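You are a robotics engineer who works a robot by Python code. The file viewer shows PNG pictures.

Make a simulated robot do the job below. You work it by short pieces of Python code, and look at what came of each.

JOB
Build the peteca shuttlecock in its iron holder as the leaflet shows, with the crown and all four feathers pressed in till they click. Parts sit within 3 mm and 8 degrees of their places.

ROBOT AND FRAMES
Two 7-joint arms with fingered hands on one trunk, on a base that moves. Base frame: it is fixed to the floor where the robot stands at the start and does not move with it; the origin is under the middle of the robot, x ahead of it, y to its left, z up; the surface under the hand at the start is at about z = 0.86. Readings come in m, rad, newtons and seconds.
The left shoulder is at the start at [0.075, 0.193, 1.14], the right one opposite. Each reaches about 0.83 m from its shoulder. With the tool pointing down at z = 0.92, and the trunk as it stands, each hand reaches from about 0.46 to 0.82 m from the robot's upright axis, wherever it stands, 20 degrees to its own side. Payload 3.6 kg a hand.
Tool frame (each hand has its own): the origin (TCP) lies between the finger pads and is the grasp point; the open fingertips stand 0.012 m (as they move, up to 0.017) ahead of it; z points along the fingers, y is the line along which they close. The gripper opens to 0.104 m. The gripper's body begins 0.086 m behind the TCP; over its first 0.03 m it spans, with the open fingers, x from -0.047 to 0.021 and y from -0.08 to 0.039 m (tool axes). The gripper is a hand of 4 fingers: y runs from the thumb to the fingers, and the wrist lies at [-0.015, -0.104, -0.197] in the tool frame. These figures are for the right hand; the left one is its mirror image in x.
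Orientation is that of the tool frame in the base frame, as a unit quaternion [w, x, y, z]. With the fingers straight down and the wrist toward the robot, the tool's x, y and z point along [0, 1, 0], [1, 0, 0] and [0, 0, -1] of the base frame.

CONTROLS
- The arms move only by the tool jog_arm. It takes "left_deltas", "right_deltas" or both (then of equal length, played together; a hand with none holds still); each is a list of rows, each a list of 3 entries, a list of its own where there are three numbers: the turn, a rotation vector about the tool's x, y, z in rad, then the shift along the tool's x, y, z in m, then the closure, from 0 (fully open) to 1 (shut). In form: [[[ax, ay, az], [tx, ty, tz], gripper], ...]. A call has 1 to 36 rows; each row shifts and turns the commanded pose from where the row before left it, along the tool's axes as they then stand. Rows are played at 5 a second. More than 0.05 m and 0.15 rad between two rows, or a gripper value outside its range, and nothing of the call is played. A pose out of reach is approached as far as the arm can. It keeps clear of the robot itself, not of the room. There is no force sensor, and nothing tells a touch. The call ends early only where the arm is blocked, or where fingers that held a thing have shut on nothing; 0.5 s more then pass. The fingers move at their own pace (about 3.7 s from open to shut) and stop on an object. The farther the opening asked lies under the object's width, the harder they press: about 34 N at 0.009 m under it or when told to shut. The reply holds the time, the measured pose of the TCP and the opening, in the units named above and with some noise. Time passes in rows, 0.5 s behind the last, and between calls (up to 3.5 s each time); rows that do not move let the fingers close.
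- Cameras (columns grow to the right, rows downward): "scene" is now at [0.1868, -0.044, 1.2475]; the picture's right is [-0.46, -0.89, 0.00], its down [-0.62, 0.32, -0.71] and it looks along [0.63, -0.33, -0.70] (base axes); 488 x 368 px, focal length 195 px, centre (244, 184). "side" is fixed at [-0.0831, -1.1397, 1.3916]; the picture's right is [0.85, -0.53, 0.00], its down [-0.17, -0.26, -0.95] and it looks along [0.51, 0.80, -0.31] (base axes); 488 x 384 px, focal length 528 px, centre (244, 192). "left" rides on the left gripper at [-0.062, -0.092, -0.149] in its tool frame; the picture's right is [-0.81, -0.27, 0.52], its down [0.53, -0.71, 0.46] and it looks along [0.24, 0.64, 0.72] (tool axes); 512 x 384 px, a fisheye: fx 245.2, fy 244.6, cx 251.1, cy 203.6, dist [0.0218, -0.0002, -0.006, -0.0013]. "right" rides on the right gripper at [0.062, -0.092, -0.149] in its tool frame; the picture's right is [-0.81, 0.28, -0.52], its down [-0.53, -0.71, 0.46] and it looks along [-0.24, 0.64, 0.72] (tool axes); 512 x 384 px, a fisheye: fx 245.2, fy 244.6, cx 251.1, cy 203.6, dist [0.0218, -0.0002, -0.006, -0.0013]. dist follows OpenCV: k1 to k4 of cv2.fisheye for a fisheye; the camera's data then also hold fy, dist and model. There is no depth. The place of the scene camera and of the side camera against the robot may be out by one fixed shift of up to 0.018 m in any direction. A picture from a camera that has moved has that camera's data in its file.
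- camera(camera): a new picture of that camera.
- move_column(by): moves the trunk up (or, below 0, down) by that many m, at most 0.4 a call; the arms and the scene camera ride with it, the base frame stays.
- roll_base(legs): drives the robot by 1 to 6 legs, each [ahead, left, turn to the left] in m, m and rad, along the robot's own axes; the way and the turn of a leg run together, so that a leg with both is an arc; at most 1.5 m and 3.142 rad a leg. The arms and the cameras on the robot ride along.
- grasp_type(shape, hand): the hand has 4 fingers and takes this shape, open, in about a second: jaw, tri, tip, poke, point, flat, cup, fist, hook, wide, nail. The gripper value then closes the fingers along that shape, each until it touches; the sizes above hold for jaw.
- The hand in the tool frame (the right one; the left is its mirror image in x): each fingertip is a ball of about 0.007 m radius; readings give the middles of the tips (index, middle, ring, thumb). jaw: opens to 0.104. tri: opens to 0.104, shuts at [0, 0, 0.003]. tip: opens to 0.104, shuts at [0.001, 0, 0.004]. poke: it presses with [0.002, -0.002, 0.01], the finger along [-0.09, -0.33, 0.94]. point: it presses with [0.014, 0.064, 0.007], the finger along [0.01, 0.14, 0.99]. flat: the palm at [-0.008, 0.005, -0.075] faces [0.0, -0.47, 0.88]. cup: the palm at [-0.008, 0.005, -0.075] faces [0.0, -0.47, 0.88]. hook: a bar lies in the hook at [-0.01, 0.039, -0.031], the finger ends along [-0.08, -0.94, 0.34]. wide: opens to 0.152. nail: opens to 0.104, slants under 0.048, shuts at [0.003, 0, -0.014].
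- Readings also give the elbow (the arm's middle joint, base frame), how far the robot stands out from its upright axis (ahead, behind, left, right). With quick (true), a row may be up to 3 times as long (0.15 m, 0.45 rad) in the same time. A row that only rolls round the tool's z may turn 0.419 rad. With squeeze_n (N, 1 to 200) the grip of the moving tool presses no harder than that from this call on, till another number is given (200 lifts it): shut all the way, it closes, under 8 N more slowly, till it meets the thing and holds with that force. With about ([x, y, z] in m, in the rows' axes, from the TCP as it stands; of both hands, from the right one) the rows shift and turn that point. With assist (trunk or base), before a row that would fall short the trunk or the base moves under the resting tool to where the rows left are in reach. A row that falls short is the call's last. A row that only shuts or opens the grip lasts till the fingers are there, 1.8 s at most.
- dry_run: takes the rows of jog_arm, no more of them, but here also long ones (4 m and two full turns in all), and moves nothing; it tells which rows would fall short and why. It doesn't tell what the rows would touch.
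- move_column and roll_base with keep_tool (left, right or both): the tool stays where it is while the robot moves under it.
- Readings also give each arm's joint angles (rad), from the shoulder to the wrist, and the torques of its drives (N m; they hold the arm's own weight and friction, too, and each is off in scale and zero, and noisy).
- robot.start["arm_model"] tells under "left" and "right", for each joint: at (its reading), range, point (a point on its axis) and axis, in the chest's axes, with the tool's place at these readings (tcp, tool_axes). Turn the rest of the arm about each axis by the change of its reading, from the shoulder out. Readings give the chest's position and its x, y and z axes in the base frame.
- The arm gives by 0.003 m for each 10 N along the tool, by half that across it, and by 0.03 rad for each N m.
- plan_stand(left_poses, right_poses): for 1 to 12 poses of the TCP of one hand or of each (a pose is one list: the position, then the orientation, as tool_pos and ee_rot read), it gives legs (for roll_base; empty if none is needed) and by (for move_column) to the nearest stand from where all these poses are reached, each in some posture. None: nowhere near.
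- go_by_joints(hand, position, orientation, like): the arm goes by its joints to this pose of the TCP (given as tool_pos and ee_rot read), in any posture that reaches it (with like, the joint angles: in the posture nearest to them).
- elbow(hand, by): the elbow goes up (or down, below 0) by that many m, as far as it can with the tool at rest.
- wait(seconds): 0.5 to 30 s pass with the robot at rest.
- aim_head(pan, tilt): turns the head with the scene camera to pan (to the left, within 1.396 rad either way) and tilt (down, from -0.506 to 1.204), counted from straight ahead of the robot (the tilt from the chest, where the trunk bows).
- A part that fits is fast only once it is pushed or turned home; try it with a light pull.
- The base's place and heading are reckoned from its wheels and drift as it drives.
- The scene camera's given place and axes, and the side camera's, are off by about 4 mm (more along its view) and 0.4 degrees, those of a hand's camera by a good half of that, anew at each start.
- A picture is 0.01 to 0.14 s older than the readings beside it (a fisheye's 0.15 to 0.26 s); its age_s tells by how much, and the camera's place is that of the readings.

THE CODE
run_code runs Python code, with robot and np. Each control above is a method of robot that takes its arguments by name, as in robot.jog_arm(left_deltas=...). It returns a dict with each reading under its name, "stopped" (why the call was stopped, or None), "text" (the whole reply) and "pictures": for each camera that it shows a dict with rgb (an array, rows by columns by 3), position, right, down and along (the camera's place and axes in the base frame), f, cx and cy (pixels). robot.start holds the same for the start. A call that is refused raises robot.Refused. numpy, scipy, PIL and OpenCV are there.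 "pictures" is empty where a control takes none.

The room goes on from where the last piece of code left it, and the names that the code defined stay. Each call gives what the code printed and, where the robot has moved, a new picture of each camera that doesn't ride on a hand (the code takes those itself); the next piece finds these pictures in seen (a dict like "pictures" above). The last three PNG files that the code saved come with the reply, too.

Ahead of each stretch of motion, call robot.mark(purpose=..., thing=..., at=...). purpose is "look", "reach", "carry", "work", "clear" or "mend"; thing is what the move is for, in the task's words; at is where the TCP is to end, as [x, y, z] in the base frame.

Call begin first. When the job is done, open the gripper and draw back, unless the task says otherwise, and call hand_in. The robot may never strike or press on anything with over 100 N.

Request:
begin()

```text
The code runs in /workdir/runs/start0.
t: 0.0
left_tool_pos: [0.5461, 0.0002, 1.1385]
left_ee_rot: [0.0, 0.707, 0.707, 0.0]
left_grip_width: 0.1035
left_shape: jaw
left_fingertips: [[-0.0058, 0.0577, 0.0029], [0.0113, 0.0587, 0.0035], [0.0276, 0.0601, 0.0001], [-0.0004, -0.0581, 0.0013]]
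left_joint angles: [2.103, 0.218, -0.916, 1.641, 0.909, -2.011, 1.056]
left_joint torques: [13.25, -0.13, 8.12, 1.18, -0.65, 0.25, 0.12]
left_elbow: [0.3848, 0.2388, 1.1598]
right_tool_pos: [0.37, -0.3839, 1.1131]
right_ee_rot: [-0.001, 0.707, 0.707, 0.0]
right_grip_width: 0.1037
right_shape: jaw
right_fingertips: [[0.0057, 0.0584, 0.003], [-0.011, 0.0593, 0.004], [-0.028, 0.0592, -0.0001], [-0.0003, -0.0592, 0.0024]]
right_joint angles: [0.532, 1.374, 0.82, 2.185, 1.538, -1.799, 0.478]
right_joint torques: [4.5, 12.68, 5.33, -1.13, -0.38, 0.49, 0.03]
right_elbow: [0.097, -0.5027, 1.0981]
trunk travel left (down, up): [-0.374, 0.162]
robot x, y, heading: [-0.0043, 0.002, -0.004]
stands out: [0.623, 0.266, 0.308, 0.571]
chest position: [0.0586, 0.0003, 1.1505]
chest axes: [[0.8646, 0.0, -0.5025], [0.0, 1.0, 0.0], [0.5025, 0.0, 0.8646]]
head pan, tilt: [-0.48, 0.777]
at 0 s; pictures: scene, side
```

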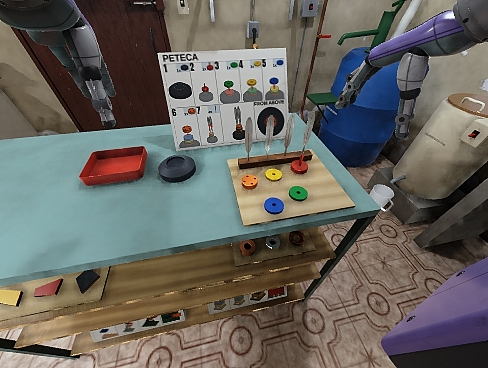

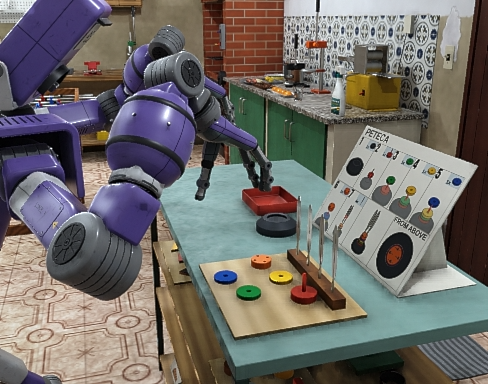

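```python
from PIL import Image
import cv2
print(robot.start.keys())
print(robot.start["arm_model"])
def save(rgb,name,box=None,s=1):
    im=Image.fromarray(np.asarray(rgb).astype(np.uint8))
    if box: im=im.crop(box)
    im=im.resize((int(im.width*s),int(im.height*s)),Image.LANCZOS)
    im.save(name)
P0=robot.start['pictures']
for k,v in P0.items(): print(k,{a:b for a,b in v.items() if a!='rgb'})
save(P0['scene']['rgb'],'a.png',(150,35,330,165),6)
save(P0['side']['rgb'],'b.png',(300,110,488,310),5)
r=robot.camera(camera='right'); PR0=r['pictures']['right']
r=robot.camera(camera='left'); PL0=r['pictures']['left']
print({a:b for a,b in PR0.items() if a!='rgb'})
save(np.hstack([PL0['rgb'],PR0['rgb']]),'c.png',None,1.8)
```

```text
dict_keys(['stopped', 'text', 't', 'left_tool_pos', 'left_ee_rot', 'left_grip_width', 'left_shape', 'left_fingertips', 'left_joint angles', 'left_joint torques', 'left_elbow', 'right_tool_pos', 'right_ee_rot', 'right_grip_width', 'right_shape', 'right_fingertips', 'right_joint angles', 'right_joint torques', 'right_elbow', 'trunk travel left (down, up)', 'robot x, y, heading', 'stands out', 'chest position', 'chest axes', 'head pan, tilt', 'pictures', 'arm_model'])
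{'left': {'at': [2.10242, 0.21764, -0.91665, 1.64078, 0.91001, -2.0101, 1.05662], 'range': [[-1.15192, 2.96706], [-0.40143, 2.56563], [-2.56563, 2.56563], [0.03491, 2.51327], [-2.86234, 2.86234], [-2.00713, 2.00713], [-3.00197, 3.00197]], 'point': [[0.02, 0.1246, 0.0], [0.02, 0.1926, 0.0], [0.0988, 0.2128, 0.0463], [0.2779, 0.2374, 0.1722], [0.2819, 0.1694, 0.2409], [0.2389, 0.0151, 0.3535], [0.2896, 0.0151, 0.3322]], 'axis': [[0.0, -1.0, 0.0], [-0.5069, 0.0, 0.862], [-0.8417, -0.2159, -0.4949], [0.5155, -0.5941, -0.6175], [0.2192, 0.7881, -0.5752], [-0.3376, -0.4919, -0.8025], [-0.9217, -0.0001, 0.3879]], 'slides': [False, False, False, False, False, False, False], 'tcp': [0.4284, 0.0001, 0.2355], 'tool_axes': [[-0.0001, 1.0, 0.0], [0.8645, 0.0001, 0.5027], [0.5027, 0.0001, -0.8645]]}, 'right': {'at': [0.5318, 1.37305, 0.81961, 2.1848, 1.53711, -1.79996, 0.47735], 'range': [[-1.15192, 2.96706], [-0.40143, 2.56563], [-2.56563, 2.56563], [0.03491, 2.51327], [-2.86234, 2.86234], [-2.00713, 2.00713], [-3.00197, 3.00197]], 'point': [[0.02, -0.1246, 0.0], [0.02, -0.1926, 0.0], [0.0293, -0.2844, -0.0159], [0.0577, -0.5027, -0.0248], [0.0754, -0.4873, 0.069], [0.1002, -0.3996, 0.2424], [0.1509, -0.3996, 0.221]], 'axis': [[0.0, -1.0, 0.0], [-0.8618, 0.0, -0.5072], [0.0997, -0.9805, -0.1694], [-0.9693, -0.1342, 0.2061], [0.1263, 0.4474, 0.8853], [0.1782, -0.8882, 0.4234], [0.9216, -0.0001, -0.388]], 'slides': [False, False, False, False, False, False, False], 'tcp': [0.2896, -0.3847, 0.1243], 'tool_axes': [[0.0001, 1.0, 0.0], [0.8646, -0.0001, 0.5025], [0.5025, 0.0, -0.8646]]}}
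scene {'position': array([ 0.1868, -0.044 ,  1.2475]), 'right': array([-0.4611, -0.8873,  0.    ]), 'down': array([-0.6217,  0.3231, -0.7135]), 'along': array([ 0.6331, -0.329 , -0.7006]), 'f': 194.6, 'cx': 244.0, 'cy': 184.0, 'age_s': 0.033}
right {'position': array([ 0.2791, -0.3228,  1.2606]), 'right': array([ 0.2738, -0.8105,  0.5179]), 'down': array([-0.7129, -0.5325, -0.4563]), 'along': array([ 0.6455, -0.2442, -0.7236]), 'f': 245.2, 'cx': 251.1, 'cy': 203.6, 'fy': 244.6, 'dist': array([ 0.0218, -0.0002, -0.006 , -0.0013]), 'model': 'fisheye', 'age_s': 0.203}
left {'position': array([ 0.4538, -0.0612,  1.2873]), 'right': array([-0.2728, -0.8107, -0.5181]), 'down': array([-0.7132,  0.5318, -0.4566]), 'along': array([ 0.6457,  0.245 , -0.7233]), 'f': 245.2, 'cx': 251.1, 'cy': 203.6, 'fy': 244.6, 'dist': array([ 0.0218, -0.0002, -0.006 , -0.0013]), 'model': 'fisheye', 'age_s': 0.228}
side {'position': array([-0.0831, -1.1397,  1.3916]), 'right': array([ 0.8465, -0.5324,  0.    ]), 'down': array([-0.1655, -0.2631, -0.9505]), 'along': array([ 0.506 ,  0.8046, -0.3108]), 'f': 527.5, 'cx': 244.0, 'cy': 192.0, 'age_s': 0.031}
{'position': array([ 0.2791, -0.3228,  1.2606]), 'right': array([ 0.2738, -0.8105,  0.5179]), 'down': array([-0.7129, -0.5325, -0.4563]), 'along': array([ 0.6455, -0.2442, -0.7236]), 'f': 245.2, 'cx': 251.1, 'cy': 203.6, 'fy': 244.6, 'dist': array([ 0.0218, -0.0002, -0.006 , -0.0013]), 'model': 'fisheye', 'age_s': 0.203}
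at 0 s; pictures: a.png, b.png, c.png
```

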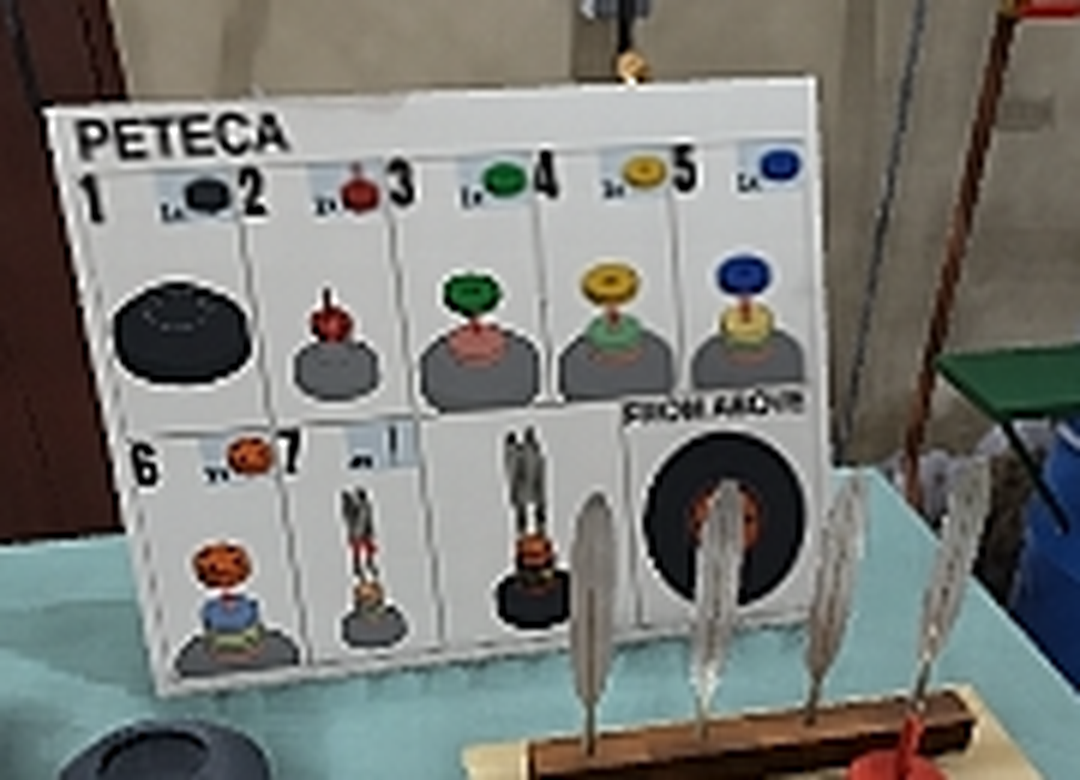

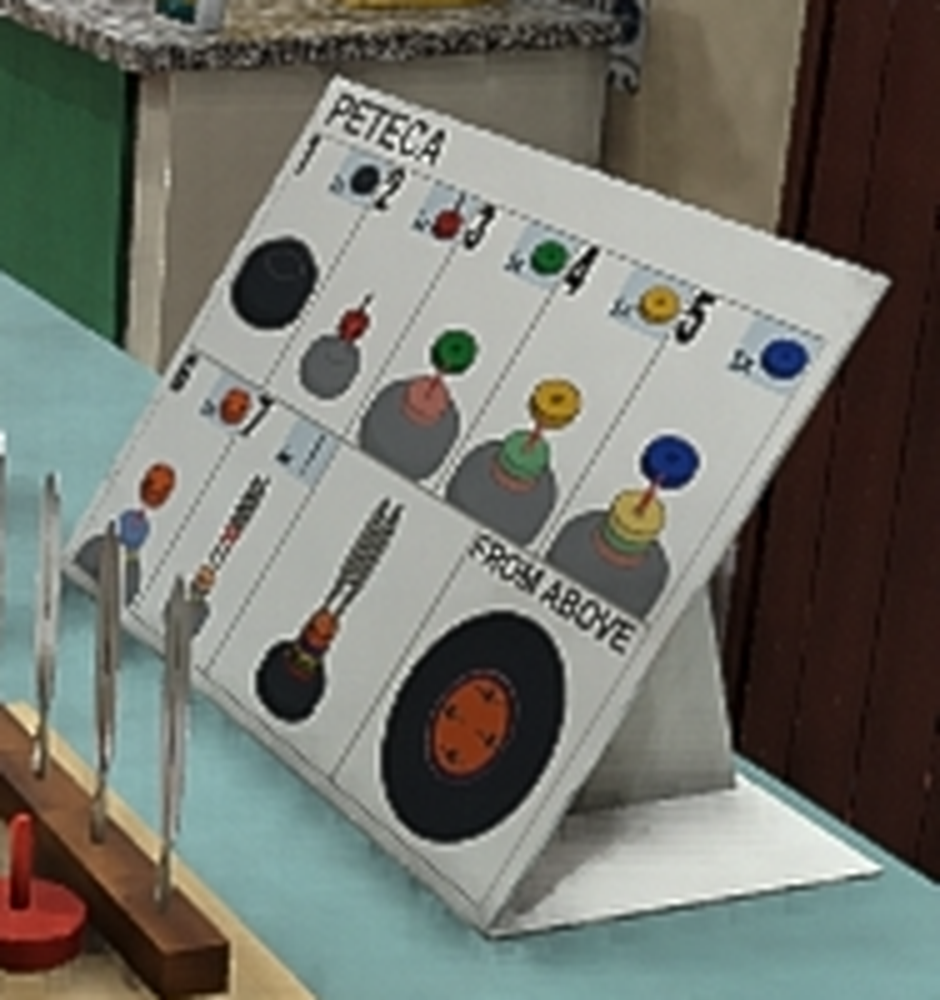

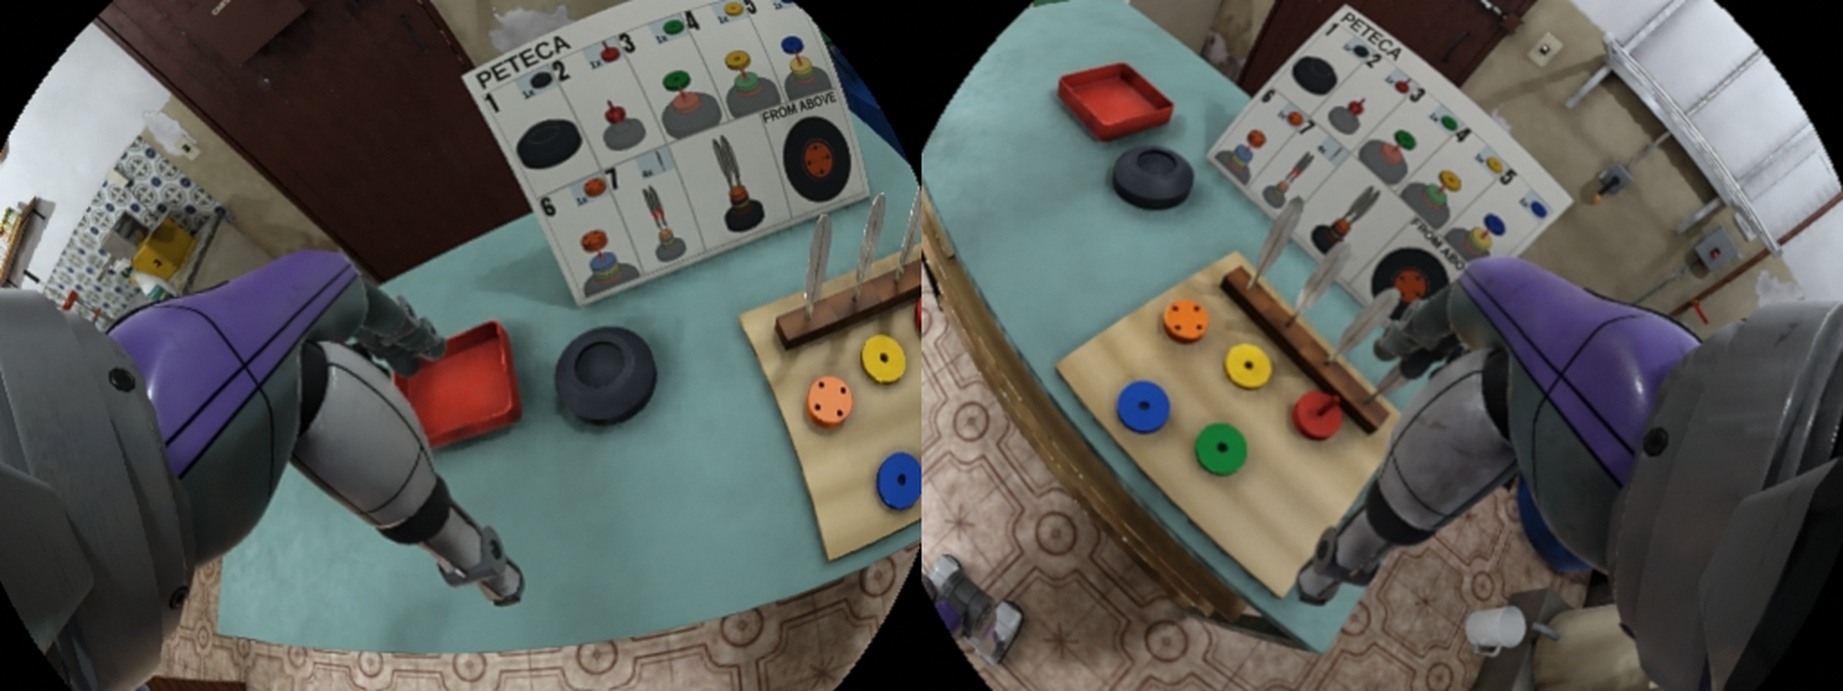

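```python
def snap(cam,n=4):
    ps=[robot.camera(camera=cam)['pictures'][cam] for _ in range(n)]
    p=dict(ps[-1]); p['rgb']=np.mean([q['rgb'].astype(float) for q in ps],0).round().clip(0,255).astype(np.uint8)
    for k in ['position','right','down','along']:
        p[k]=np.mean([q[k] for q in ps],0)
    return p
S0={c:snap(c,6) for c in ['scene','side','left','right']}
def zoom(p,name,box,s,grid=10,marks=None):
    rgb=p['rgb'] if isinstance(p,dict) else p
    x0,y0,x1,y1=box
    im=np.array(Image.fromarray(rgb).crop(box).resize(((x1-x0)*s,(y1-y0)*s),Image.BICUBIC)).copy()
    if grid:
        for x in range((x0//grid+1)*grid,x1,grid):
            X=int((x-x0+0.5)*s); cv2.line(im,(X,0),(X,8),(255,255,255),1); cv2.putText(im,str(x),(X-12,20),0,0.4,(255,255,0),1)
        for y in range((y0//grid+1)*grid,y1,grid):
            Y=int((y-y0+0.5)*s); cv2.line(im,(0,Y),(8,Y),(255,255,255),1); cv2.putText(im,str(y),(10,Y+4),0,0.4,(255,255,0),1)
    if marks is not None:
        for m in marks:
            col=(0,255,255) if len(m)<3 else m[2]
            cv2.circle(im,(int(round((m[0]-x0+0.5)*s)),int(round((m[1]-y0+0.5)*s))),1,col,-1)
    if name: Image.fromarray(im).save(name)
    return im
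zoom(S0['side'],'a.png',(190,180,380,345),6)
zoom(S0['right'],'b.png',(70,70,290,280),5)
zoom(S0['left'],'c.png',(280,10,512,300),4)
print(robot.camera(camera='side')['text'])
```

```text
taken
at 0 s; pictures: a.png, b.png, c.png
```

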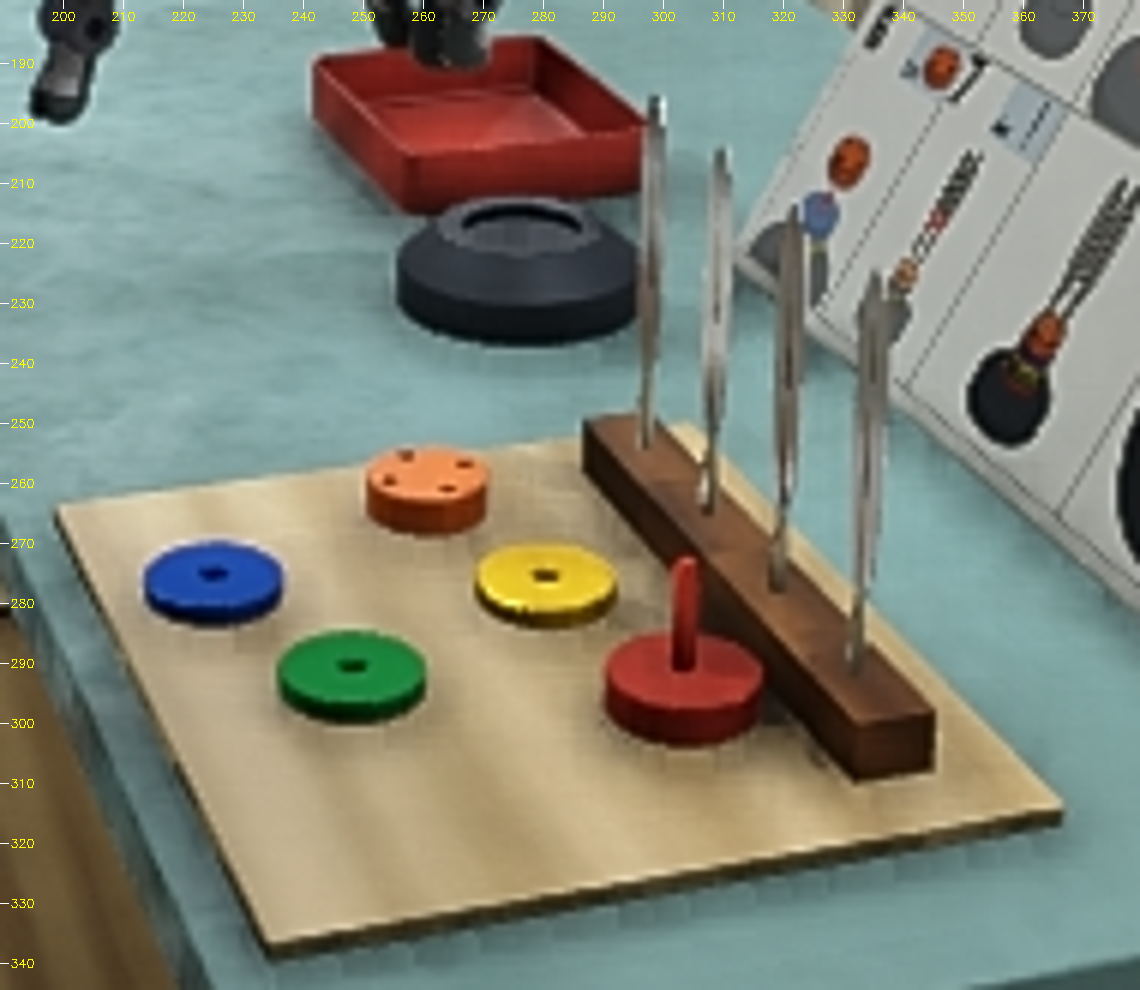

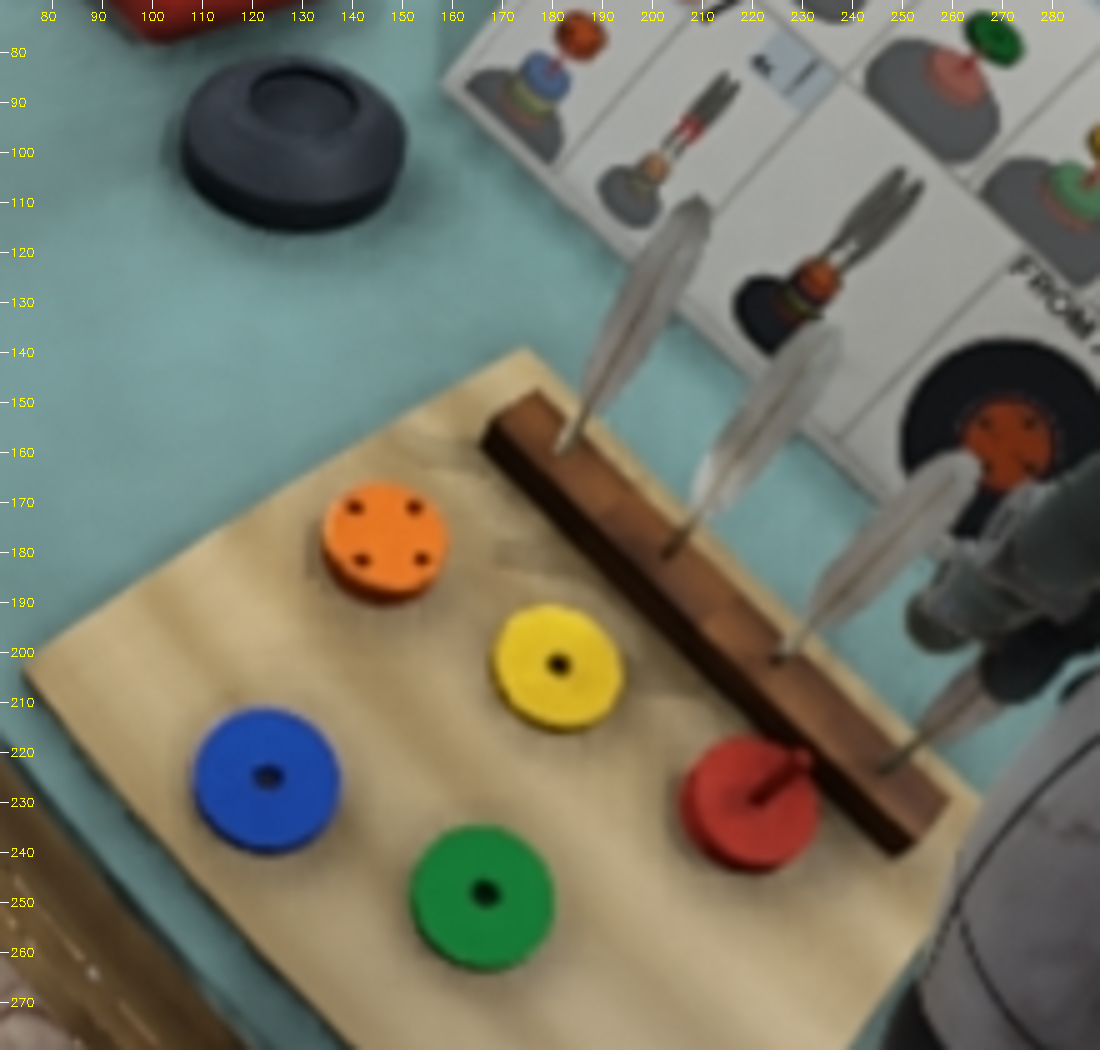

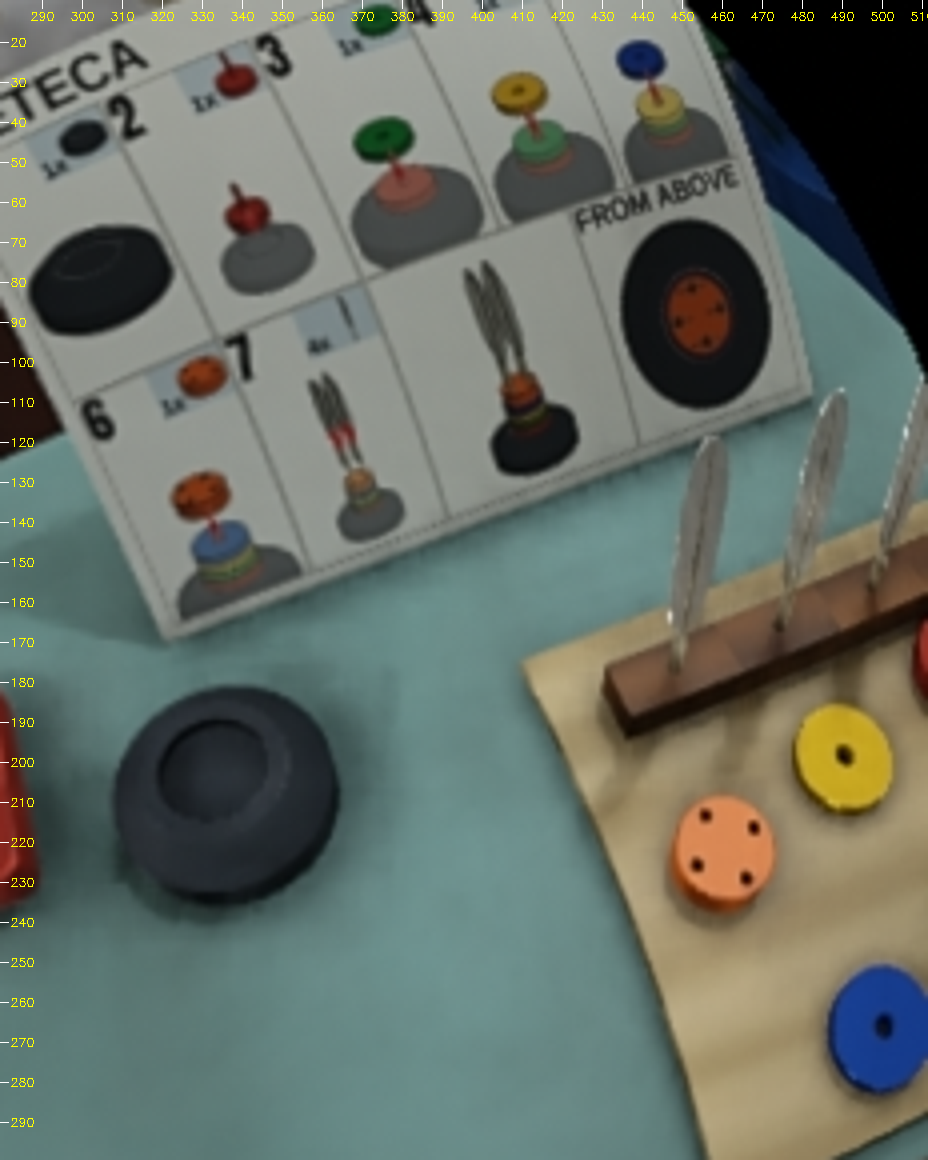

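```python
from scipy.spatial.transform import Rotation as Rot
from scipy.optimize import least_squares
def camR(p):
    M=np.stack([p['right'],p['down'],p['along']],1)
    U,_,Vt=np.linalg.svd(M); return U@Vt
def proj_c(p,Xc):
    Xc=np.atleast_2d(Xc)
    if p.get('model')=='fisheye':
        r=np.hypot(Xc[:,0],Xc[:,1]); th=np.arctan2(r,Xc[:,2]); k=p['dist']
        thd=th*(1+k[0]*th**2+k[1]*th**4+k[2]*th**6+k[3]*th**8)
        s=thd/np.maximum(r,1e-12)
        return np.stack([p['f']*s*Xc[:,0]+p['cx'],p['fy']*s*Xc[:,1]+p['cy']],1)
    return np.stack([p['f']*Xc[:,0]/Xc[:,2]+p['cx']-0.5,p['f']*Xc[:,1]/Xc[:,2]+p['cy']-0.5],1)
def pose(p,d=None):
    R=camR(p); t=np.array(p['position'],float)
    if d is not None:
        t=t+R@np.asarray(d[:3]); R=R@Rot.from_rotvec(d[3:6]).as_matrix()
    return R,t
def proj(p,X,d=None):
    R,t=pose(p,d); return proj_c(p,(np.atleast_2d(X)-t)@R)
def ray(p,uv,d=None):
    R,t=pose(p,d)
    if p.get('model')=='fisheye':
        x=(uv[0]-p['cx'])/p['f']; y=(uv[1]-p['cy'])/p['fy']; thd=np.hypot(x,y); th=thd; k=p['dist']
        for _ in range(20): th=thd/(1+k[0]*th**2+k[1]*th**4+k[2]*th**6+k[3]*th**8)
        v=np.array([np.sin(th)*x/thd,np.sin(th)*y/thd,np.cos(th)])
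    else:
        v=np.array([(uv[0]+0.5-p['cx'])/p['f'],(uv[1]+0.5-p['cy'])/p['f'],1]); v/=np.linalg.norm(v)
    return t,R@v
def onz(p,uv,z,d=None):
    t,v=ray(p,uv,d); return t+v*(z-t[2])/v[2]
def tri(rays):
    A=np.zeros((3,3));b=np.zeros(3)
    for t,v in rays:
        M=np.eye(3)-np.outer(v,v);A+=M;b+=M@t
    X=np.linalg.solve(A,b)
    return X,[np.linalg.norm(np.cross(X-t,v)) for t,v in rays]
np.set_printoptions(precision=4,suppress=True,linewidth=160)
zoom(S0['scene'],'a.png',(220,105,360,230),8)
zoom(S0['scene'],'b.png',(70,130,210,200),8)
zoom(S0['side'],'c.png',(370,225,425,285),16)
```

```text
at 0 s; pictures: a.png, b.png, c.png
```

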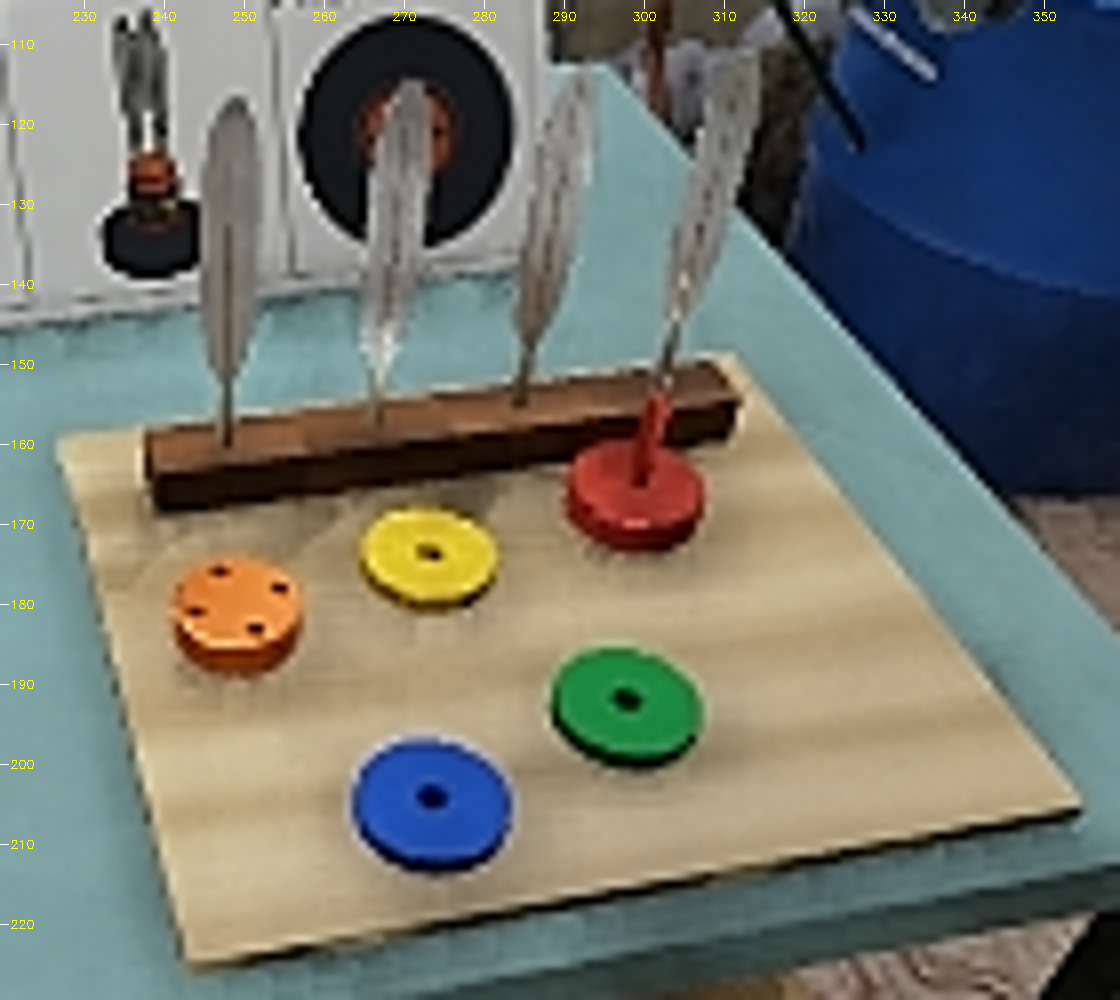

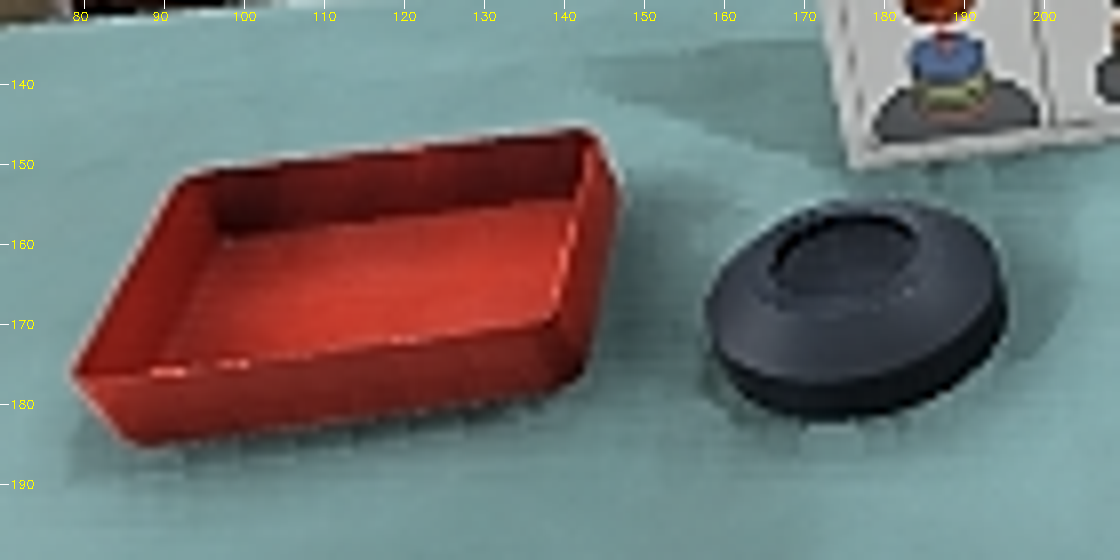

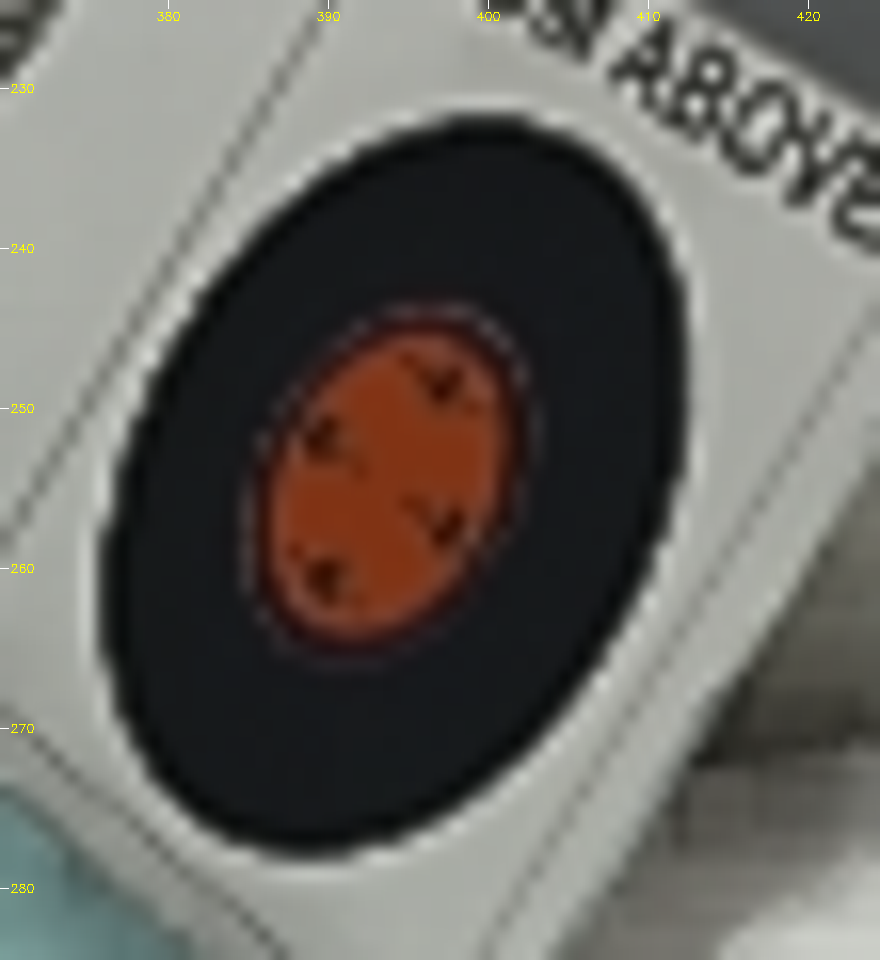

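```python
def U(box,s): return lambda X,Y:(box[0]+X/s-0.5,box[1]+Y/s-0.5)
sd=U((190,180),6); rt=U((70,70),5); lf=U((280,10),4); sc=U((220,105),8); sc2=U((70,130),8)
F={
'blue':dict(side=sd(214,573),right=rt(268,776),left=lf(884,1026),scene=sc(432,796)),
'green':dict(side=sd(353,666),right=rt(486,893),scene=sc(627,699)),
'yellow':dict(side=sd(546,575),right=rt(559,664),left=lf(845,755),scene=sc(430,552)),
'h1':dict(side=sd(406,456),right=rt(355,507),left=lf(706,815),scene=sc(220,571)),
'h2':dict(side=sd(465,464),right=rt(414,507),left=lf(754,828),scene=sc(280,588)),
'h3':dict(side=sd(448,489),right=rt(422,559),left=lf(746,878),scene=sc(256,628)),
'h4':dict(side=sd(390,481),right=rt(362,560),left=lf(697,865),scene=sc(196,611)),
'f1':dict(side=sd(645,447),right=rt(563,451),left=lf(677,668),scene=sc(228,447)),
'f2':dict(side=sd(708,514),right=rt(668,555),left=lf(781,627),scene=sc(377,426)),
'f3':dict(side=sd(778,590),right=rt(777,661),left=lf(875,586),scene=sc(521,406)),
'f4':dict(side=sd(855,671),right=rt(885,769)),
'f1t':dict(side=sd(656,95),right=rt(700,198),left=lf(712,437),scene=sc(237,97)),
'f2t':dict(side=sd(722,147),right=rt(833,325),left=lf(840,390),scene=sc(415,80)),
'f3t':dict(side=sd(795,205),right=rt(973,455),scene=sc(588,66)),
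'f4t':dict(side=sd(877,270),scene=sc(752,52)),
'stem':dict(side=sd(686,559),right=rt(803,761),scene=sc(658,396)),
'stemb':dict(side=sd(684,668),right=rt(757,798),scene=sc(641,483)),
'bA':dict(side=sd(55,507),right=rt(22,665),scene=sc(189,966)),
'bB':dict(side=sd(692,424),right=rt(525,347),left=lf(523,662),scene=sc(56,440)),
'bC':dict(side=sd(1063,806),scene=sc(733,354)),
'bD':dict(side=sd(270,944),scene=sc(1082,806)),
'r1':dict(side=sd(583,420),right=rt(492,420),left=lf(628,708),scene=sc(152,474)),
'r2':dict(side=sd(636,414),right=rt(540,389),left=lf(606,667),scene=sc(144,431)),
'r3':dict(side=sd(935,710),right=rt(952,799),scene=sc(716,362)),
'r4':dict(side=sd(857,724),right=rt(915,845),scene=sc(740,399)),
'leaf':dict(side=sd(735,264),right=rt(441,86),left=lf(168,640),scene=sc2(853,168)),
}
for k,o in F.items():
    X,e=tri([ray(S0[c],uv) for c,uv in o.items()]); 
    s=''
    if 'left' in o and 'right' in o: s=tri([ray(S0[c],o[c]) for c in ['left','right']])
    print(k,X,np.array(e)*1000,s)
names=list(F); cams=['scene','side','left','right']
def res(x):
    D={c:x[6*i:6*i+6].copy() for i,c in enumerate(cams)}; sh=x[24:27]; X=x[27:].reshape(-1,3); r=[]
    for c in cams:
        k=1 if c in('scene','side') else 0.55
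        r+=list(D[c][:3]/(np.array([.003,.003,.005])*k))+list(D[c][3:]/(0.005*k))
    r+=list(sh/0.01)
    for n,Xi in zip(names,X):
        for c,uv in F[n].items():
            r+=list((proj(S0[c],Xi-(sh if c in('scene','side') else 0),D[c])[0]-uv)/0.35)
    return np.array(r)
x0=np.concatenate([np.zeros(27)]+[tri([ray(S0[c],uv) for c,uv in F[n].items()])[0] for n in names])
sol=least_squares(res,x0,loss='soft_l1'); x=sol.x
print(x[:24].reshape(4,6),x[24:27],np.std(sol.fun[27:])*0.35)
W={n:X for n,X in zip(names,x[27:].reshape(-1,3))}
for n in names: print(n,W[n])
D0={c:x[6*i:6*i+6].copy() for i,c in enumerate(cams)}; SH=x[24:27]
```

```text
blue [ 0.4302 -0.2592  0.8709] [5.041  3.4383 5.7433 4.9575] (array([ 0.432 , -0.2619,  0.8764]), [np.float64(0.0007563246109530905), np.float64(0.0007563246109530496)])
green [ 0.4362 -0.3394  0.8683] [3.7257 5.7236 2.8201] 
yellow [ 0.5292 -0.3233  0.8714] [4.6291 3.6919 6.2023 5.8282] (array([ 0.5308, -0.3254,  0.8768]), [np.float64(0.001109758724599812), np.float64(0.0011097587246001392)])
h1 [ 0.5346 -0.2352  0.8878] [12.2221  5.6775 17.0006  0.5346] (array([ 0.5385, -0.2361,  0.8943]), [np.float64(0.010887412359418177), np.float64(0.010887412359418121)])
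h2 [ 0.5331 -0.2548  0.8871] [ 2.5186 12.2767  5.4385 11.4121] (array([ 0.5293, -0.2511,  0.9086]), [np.float64(0.0015767013062624239), np.float64(0.0015767013062624477)])
h3 [ 0.5282 -0.252   0.8708] [ 4.3614 12.6625  7.5101 10.3534] (array([ 0.527 , -0.2554,  0.8766]), [np.float64(0.009353698591503985), np.float64(0.009353698591503973)])
h4 [ 0.5303 -0.2321  0.8706] [10.9914  9.7906  8.8054  7.3436] (array([ 0.5385, -0.2399,  0.8553]), [np.float64(0.003883861079309737), np.float64(0.0038838610793096263)])
f1 [ 0.6064 -0.279   0.8846] [3.9113 3.91   6.717  6.9732] (array([ 0.6076, -0.2808,  0.891 ]), [np.float64(0.0014284870497403817), np.float64(0.0014284870497403767)])
f2 [ 0.5905 -0.3368  0.8849] [3.9854 4.1897 6.1213 6.751 ] (array([ 0.5919, -0.3385,  0.8906]), [np.float64(0.0009186284635894498), np.float64(0.0009186284635896209)])
f3 [ 0.5747 -0.3951  0.8851] [4.4247 4.4656 6.753  7.0757] (array([ 0.5754, -0.3961,  0.8924]), [np.float64(0.0009960560937376482), np.float64(0.0009960560937376992)])
f4 [ 0.557  -0.453   0.8871] [3.9098 3.9098] 
f1t [ 0.6057 -0.2785  1.0257] [3.5934 2.6614 6.9024 6.5078] (array([ 0.6074, -0.2798,  1.0302]), [np.float64(0.002201405360442477), np.float64(0.0022014053604423292)])
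f2t [ 0.5891 -0.3367  1.0261] [3.393  2.4497 7.3179 6.9892] (array([ 0.5902, -0.3382,  1.031 ]), [np.float64(0.0024182306558430625), np.float64(0.0024182306558431037)])
f3t [ 0.5726 -0.393   1.0242] [1.7766 6.2528 5.4854] 
f4t [ 0.5557 -0.4483  1.0211] [2.6129 2.6129] 
stem [ 0.5196 -0.4098  0.9159] [2.6952 5.4837 3.7969] 
stemb [ 0.52   -0.4105  0.8762] [2.6315 6.0142 4.028 ] 
bA [ 0.4154 -0.1621  0.8599] [3.8571 5.0192 1.3822] 
bB [ 0.6664 -0.2329  0.862 ] [3.7374 3.5359 6.0183 6.0737] (array([ 0.6668, -0.2353,  0.8678]), [np.float64(0.001139767010940853), np.float64(0.0011397670109409405)])
bC [ 0.5849 -0.5175  0.8575] [0.5721 0.5721] 
bD [ 0.3361 -0.4451  0.8554] [1.3483 1.3483] 
r1 [ 0.6037 -0.2464  0.8837] [5.624  2.5901 8.3772 6.0479] (array([ 0.6073, -0.25  ,  0.8855]), [np.float64(0.0030437585817798675), np.float64(0.003043758581779864)])
r2 [ 0.6261 -0.2532  0.8856] [7.5937 5.4981 6.6597 5.1518] (array([ 0.6306, -0.2565,  0.8881]), [np.float64(0.0005863912857796503), np.float64(0.0005863912857797491)])
r3 [ 0.5636 -0.4833  0.8823] [2.2791 6.4586 4.7992] 
r4 [ 0.538  -0.4751  0.881 ] [2.2233 5.0951 3.5833] 
leaf [ 0.8    -0.0967  0.858 ] [3.9745 2.9213 5.9501 5.2331] (array([ 0.8019, -0.0981,  0.862 ]), [np.float64(0.0016600937357687015), np.float64(0.0016600937357683896)])
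[[ 0.0001 -0.001  -0.0072  0.0014  0.0024 -0.0043]
 [ 0.0008  0.0012  0.0017 -0.0014  0.0028 -0.0034]
 [ 0.0002  0.0017  0.0025  0.0002 -0.0013 -0.0002]
 [ 0.0015 -0.0004 -0.001  -0.0016 -0.0005  0.002 ]] [ 0.0036 -0.0017  0.0055] 1.522842601149358
blue [ 0.4333 -0.2611  0.8728]
green [ 0.4389 -0.3439  0.8727]
yellow [ 0.5326 -0.3254  0.8731]
h1 [ 0.5368 -0.2336  0.8851]
h2 [ 0.5325 -0.2568  0.8891]
h3 [ 0.5345 -0.2574  0.8762]
h4 [ 0.5385 -0.2331  0.8712]
f1 [ 0.6104 -0.2809  0.8866]
f2 [ 0.5943 -0.3389  0.8867]
f3 [ 0.5781 -0.3976  0.887 ]
f4 [ 0.5616 -0.4558  0.8876]
f1t [ 0.61   -0.2801  1.0277]
f2t [ 0.593  -0.339   1.0282]
f3t [ 0.5768 -0.3971  1.0286]
f4t [ 0.5605 -0.4553  1.0282]
stem [ 0.5225 -0.4143  0.9204]
stemb [ 0.5233 -0.4148  0.8805]
bA [ 0.4193 -0.1653  0.8626]
bB [ 0.6704 -0.2348  0.8636]
bC [ 0.5891 -0.5249  0.8644]
bD [ 0.3393 -0.454   0.8617]
r1 [ 0.6078 -0.2477  0.8854]
r2 [ 0.6318 -0.2552  0.8859]
r3 [ 0.5669 -0.4878  0.887 ]
r4 [ 0.541  -0.4797  0.8856]
leaf [ 0.8058 -0.0972  0.8584]
at 0 s; pictures: none, as the robot has not moved
```

```python
hs=['h1','h2','h3','h4']
pts={c:[F[h][c] for h in hs] for c in cams}
ref=[onz(S0['right'],uv,0.881,D0['right']) for uv in pts['right']]; ref=np.array(ref); ref-=ref.mean(0)
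for c in cams:
    Q=np.array([onz(S0[c],uv,0.881,D0[c]) for uv in pts[c]]); Q-=Q.mean(0)
    for i,h in enumerate(hs):
        j=np.argmin(np.linalg.norm(Q-ref[i],axis=1)); F[h][c]=pts[c][j]
F['r1'].pop('left')
sol=least_squares(res,x0,loss='soft_l1'); x=sol.x
print(x[:24].reshape(4,6),x[24:27],np.std(sol.fun[27:])*0.35)
W={n:X for n,X in zip(names,x[27:].reshape(-1,3))}
D0={c:x[6*i:6*i+6].copy() for i,c in enumerate(cams)}; SH=x[24:27]
def fix(p,d,sh=None):
    R,t=pose(p,d); q=dict(p); q['position']=t+(0 if sh is None else sh); q['right'],q['down'],q['along']=R.T; return q
C0={c:fix(S0[c],D0[c],SH if c in('scene','side') else None) for c in cams}
for n in names: print(n,W[n],{c:(proj(C0[c],W[n])[0]-uv).round(1).tolist() for c,uv in F[n].items()})
def circ(c,r,n=48):
    a=np.linspace(0,2*np.pi,n,endpoint=False); return np.array(c)+r*np.stack([np.cos(a),np.sin(a),0*a],1)
hc=tri([ray(C0['left'],lf(213,770)),ray(C0['right'],rt(304,101)),ray(C0['side'],sd(522,223)),ray(C0['scene'],sc2(843,254))]);print(hc)
ims=[]
for c,box,s in [('side',(205,205,330,310),8),('left',(300,175,512,290),5),('right',(95,75,245,270),5)]:
    m=np.vstack([circ(hc[0],0.027),circ([*hc[0][:2],0.859],0.055),circ(W['blue'],0.025),circ(W['green'],0.025),circ(W['yellow'],0.025),circ(W['stemb'],0.026),circ(np.mean([W[h] for h in hs],0),0.022)])
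    zoom(C0[c],c+'.png',box,s,marks=proj(C0[c],m))
```

```text
[[ 0.0002 -0.0008 -0.0078  0.0016  0.0022 -0.0044]
 [ 0.0009  0.0012  0.0018 -0.001   0.0021 -0.0033]
 [ 0.0002  0.0016  0.0026  0.0004 -0.0011  0.0002]
 [ 0.0014 -0.0004 -0.0011 -0.0015 -0.0004  0.0017]] [ 0.0039 -0.0021  0.0049] 0.24748517656839328
blue [ 0.4332 -0.261   0.8728] {'side': [0.1, 0.1], 'right': [-0.0, -0.2], 'left': [0.0, 0.1], 'scene': [0.2, 0.0]}
green [ 0.4388 -0.3439  0.8727] {'side': [0.0, 0.0], 'right': [-0.1, -0.1], 'scene': [0.2, 0.0]}
yellow [ 0.5325 -0.3254  0.8732] {'side': [0.1, 0.1], 'right': [-0.1, -0.1], 'left': [0.1, 0.0], 'scene': [-0.0, -0.0]}
h1 [ 0.5368 -0.2291  0.8807] {'side': [0.1, -0.1], 'right': [-0.0, 0.0], 'left': [0.0, 0.1], 'scene': [-0.0, 0.0]}
h2 [ 0.5515 -0.2467  0.8807] {'side': [0.0, -0.0], 'right': [-0.0, 0.1], 'left': [-0.1, -0.0], 'scene': [0.1, -0.0]}
h3 [ 0.5339 -0.2612  0.8805] {'side': [0.0, 0.0], 'right': [-0.1, 0.0], 'left': [0.1, -0.1], 'scene': [-0.1, 0.1]}
h4 [ 0.5195 -0.2437  0.8804] {'side': [0.0, -0.0], 'right': [-0.0, -0.0], 'left': [0.0, -0.1], 'scene': [0.0, 0.1]}
f1 [ 0.6102 -0.2808  0.8867] {'side': [-0.1, 0.0], 'right': [0.1, 0.2], 'left': [-0.1, 0.1], 'scene': [-0.1, -0.6]}
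f2 [ 0.5942 -0.3388  0.8867] {'side': [-0.1, 0.1], 'right': [-0.2, 0.1], 'left': [0.1, -0.2], 'scene': [-0.2, -0.3]}
f3 [ 0.578  -0.3975  0.8871] {'side': [0.1, -0.1], 'right': [-0.2, 0.3], 'left': [-0.1, -0.1], 'scene': [-0.0, -0.2]}
f4 [ 0.5616 -0.4557  0.8877] {'side': [0.0, -0.0], 'right': [-0.0, 0.0]}
f1t [ 0.6099 -0.2801  1.0277] {'side': [-0.0, -0.2], 'right': [0.5, 0.0], 'left': [0.0, 0.2], 'scene': [-0.3, 0.2]}
f2t [ 0.5929 -0.339   1.0282] {'side': [-0.0, -0.1], 'right': [0.6, -0.1], 'left': [-0.0, 0.3], 'scene': [-0.0, 0.1]}
f3t [ 0.5767 -0.3971  1.0286] {'side': [0.0, -0.2], 'right': [-0.1, 0.3], 'scene': [-0.2, -0.2]}
f4t [ 0.5604 -0.4553  1.0282] {'side': [-0.0, 0.1], 'scene': [-0.0, -0.2]}
stem [ 0.5225 -0.4143  0.9205] {'side': [-0.1, 0.1], 'right': [0.1, -0.8], 'scene': [0.5, 0.3]}
stemb [ 0.5232 -0.4148  0.8806] {'side': [-0.1, 0.1], 'right': [0.1, 0.1], 'scene': [-0.2, -0.2]}
bA [ 0.419  -0.1654  0.8628] {'side': [0.0, 0.1], 'right': [-0.1, 0.1], 'scene': [-0.1, -0.2]}
bB [ 0.6702 -0.2347  0.8637] {'side': [-0.3, 0.1], 'right': [-0.0, 0.1], 'left': [-0.3, -0.2], 'scene': [0.4, -0.1]}
bC [ 0.589  -0.5248  0.8644] {'side': [0.1, -0.1], 'scene': [0.0, 0.2]}
bD [ 0.3393 -0.454   0.8617] {'side': [0.1, -0.1], 'scene': [0.1, 0.2]}
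r1 [ 0.6055 -0.2485  0.886 ] {'side': [0.0, 0.2], 'right': [-0.1, -0.6], 'scene': [0.8, 0.0]}
r2 [ 0.6317 -0.2553  0.8859] {'side': [2.0, -0.2], 'right': [-0.8, 0.0], 'left': [0.1, -0.1], 'scene': [-0.0, 0.2]}
r3 [ 0.5669 -0.4878  0.8871] {'side': [-0.0, 0.0], 'right': [0.0, 0.1], 'scene': [-0.2, -0.2]}
r4 [ 0.5409 -0.4796  0.8856] {'side': [-0.2, 0.2], 'right': [0.4, -0.7], 'scene': [0.1, 0.3]}
leaf [ 0.8054 -0.0973  0.8587] {'side': [-0.1, -0.1], 'right': [0.2, 0.2], 'left': [-0.0, -0.0], 'scene': [-0.2, 0.0]}
(array([ 0.6986, -0.0767,  0.8923]), [np.float64(0.0010045457523144828), np.float64(0.0008269549986879003), np.float64(0.0012362796039717648), np.float64(0.000361731786881702)])
at 0 s; pictures: side.png, left.png, right.png
```

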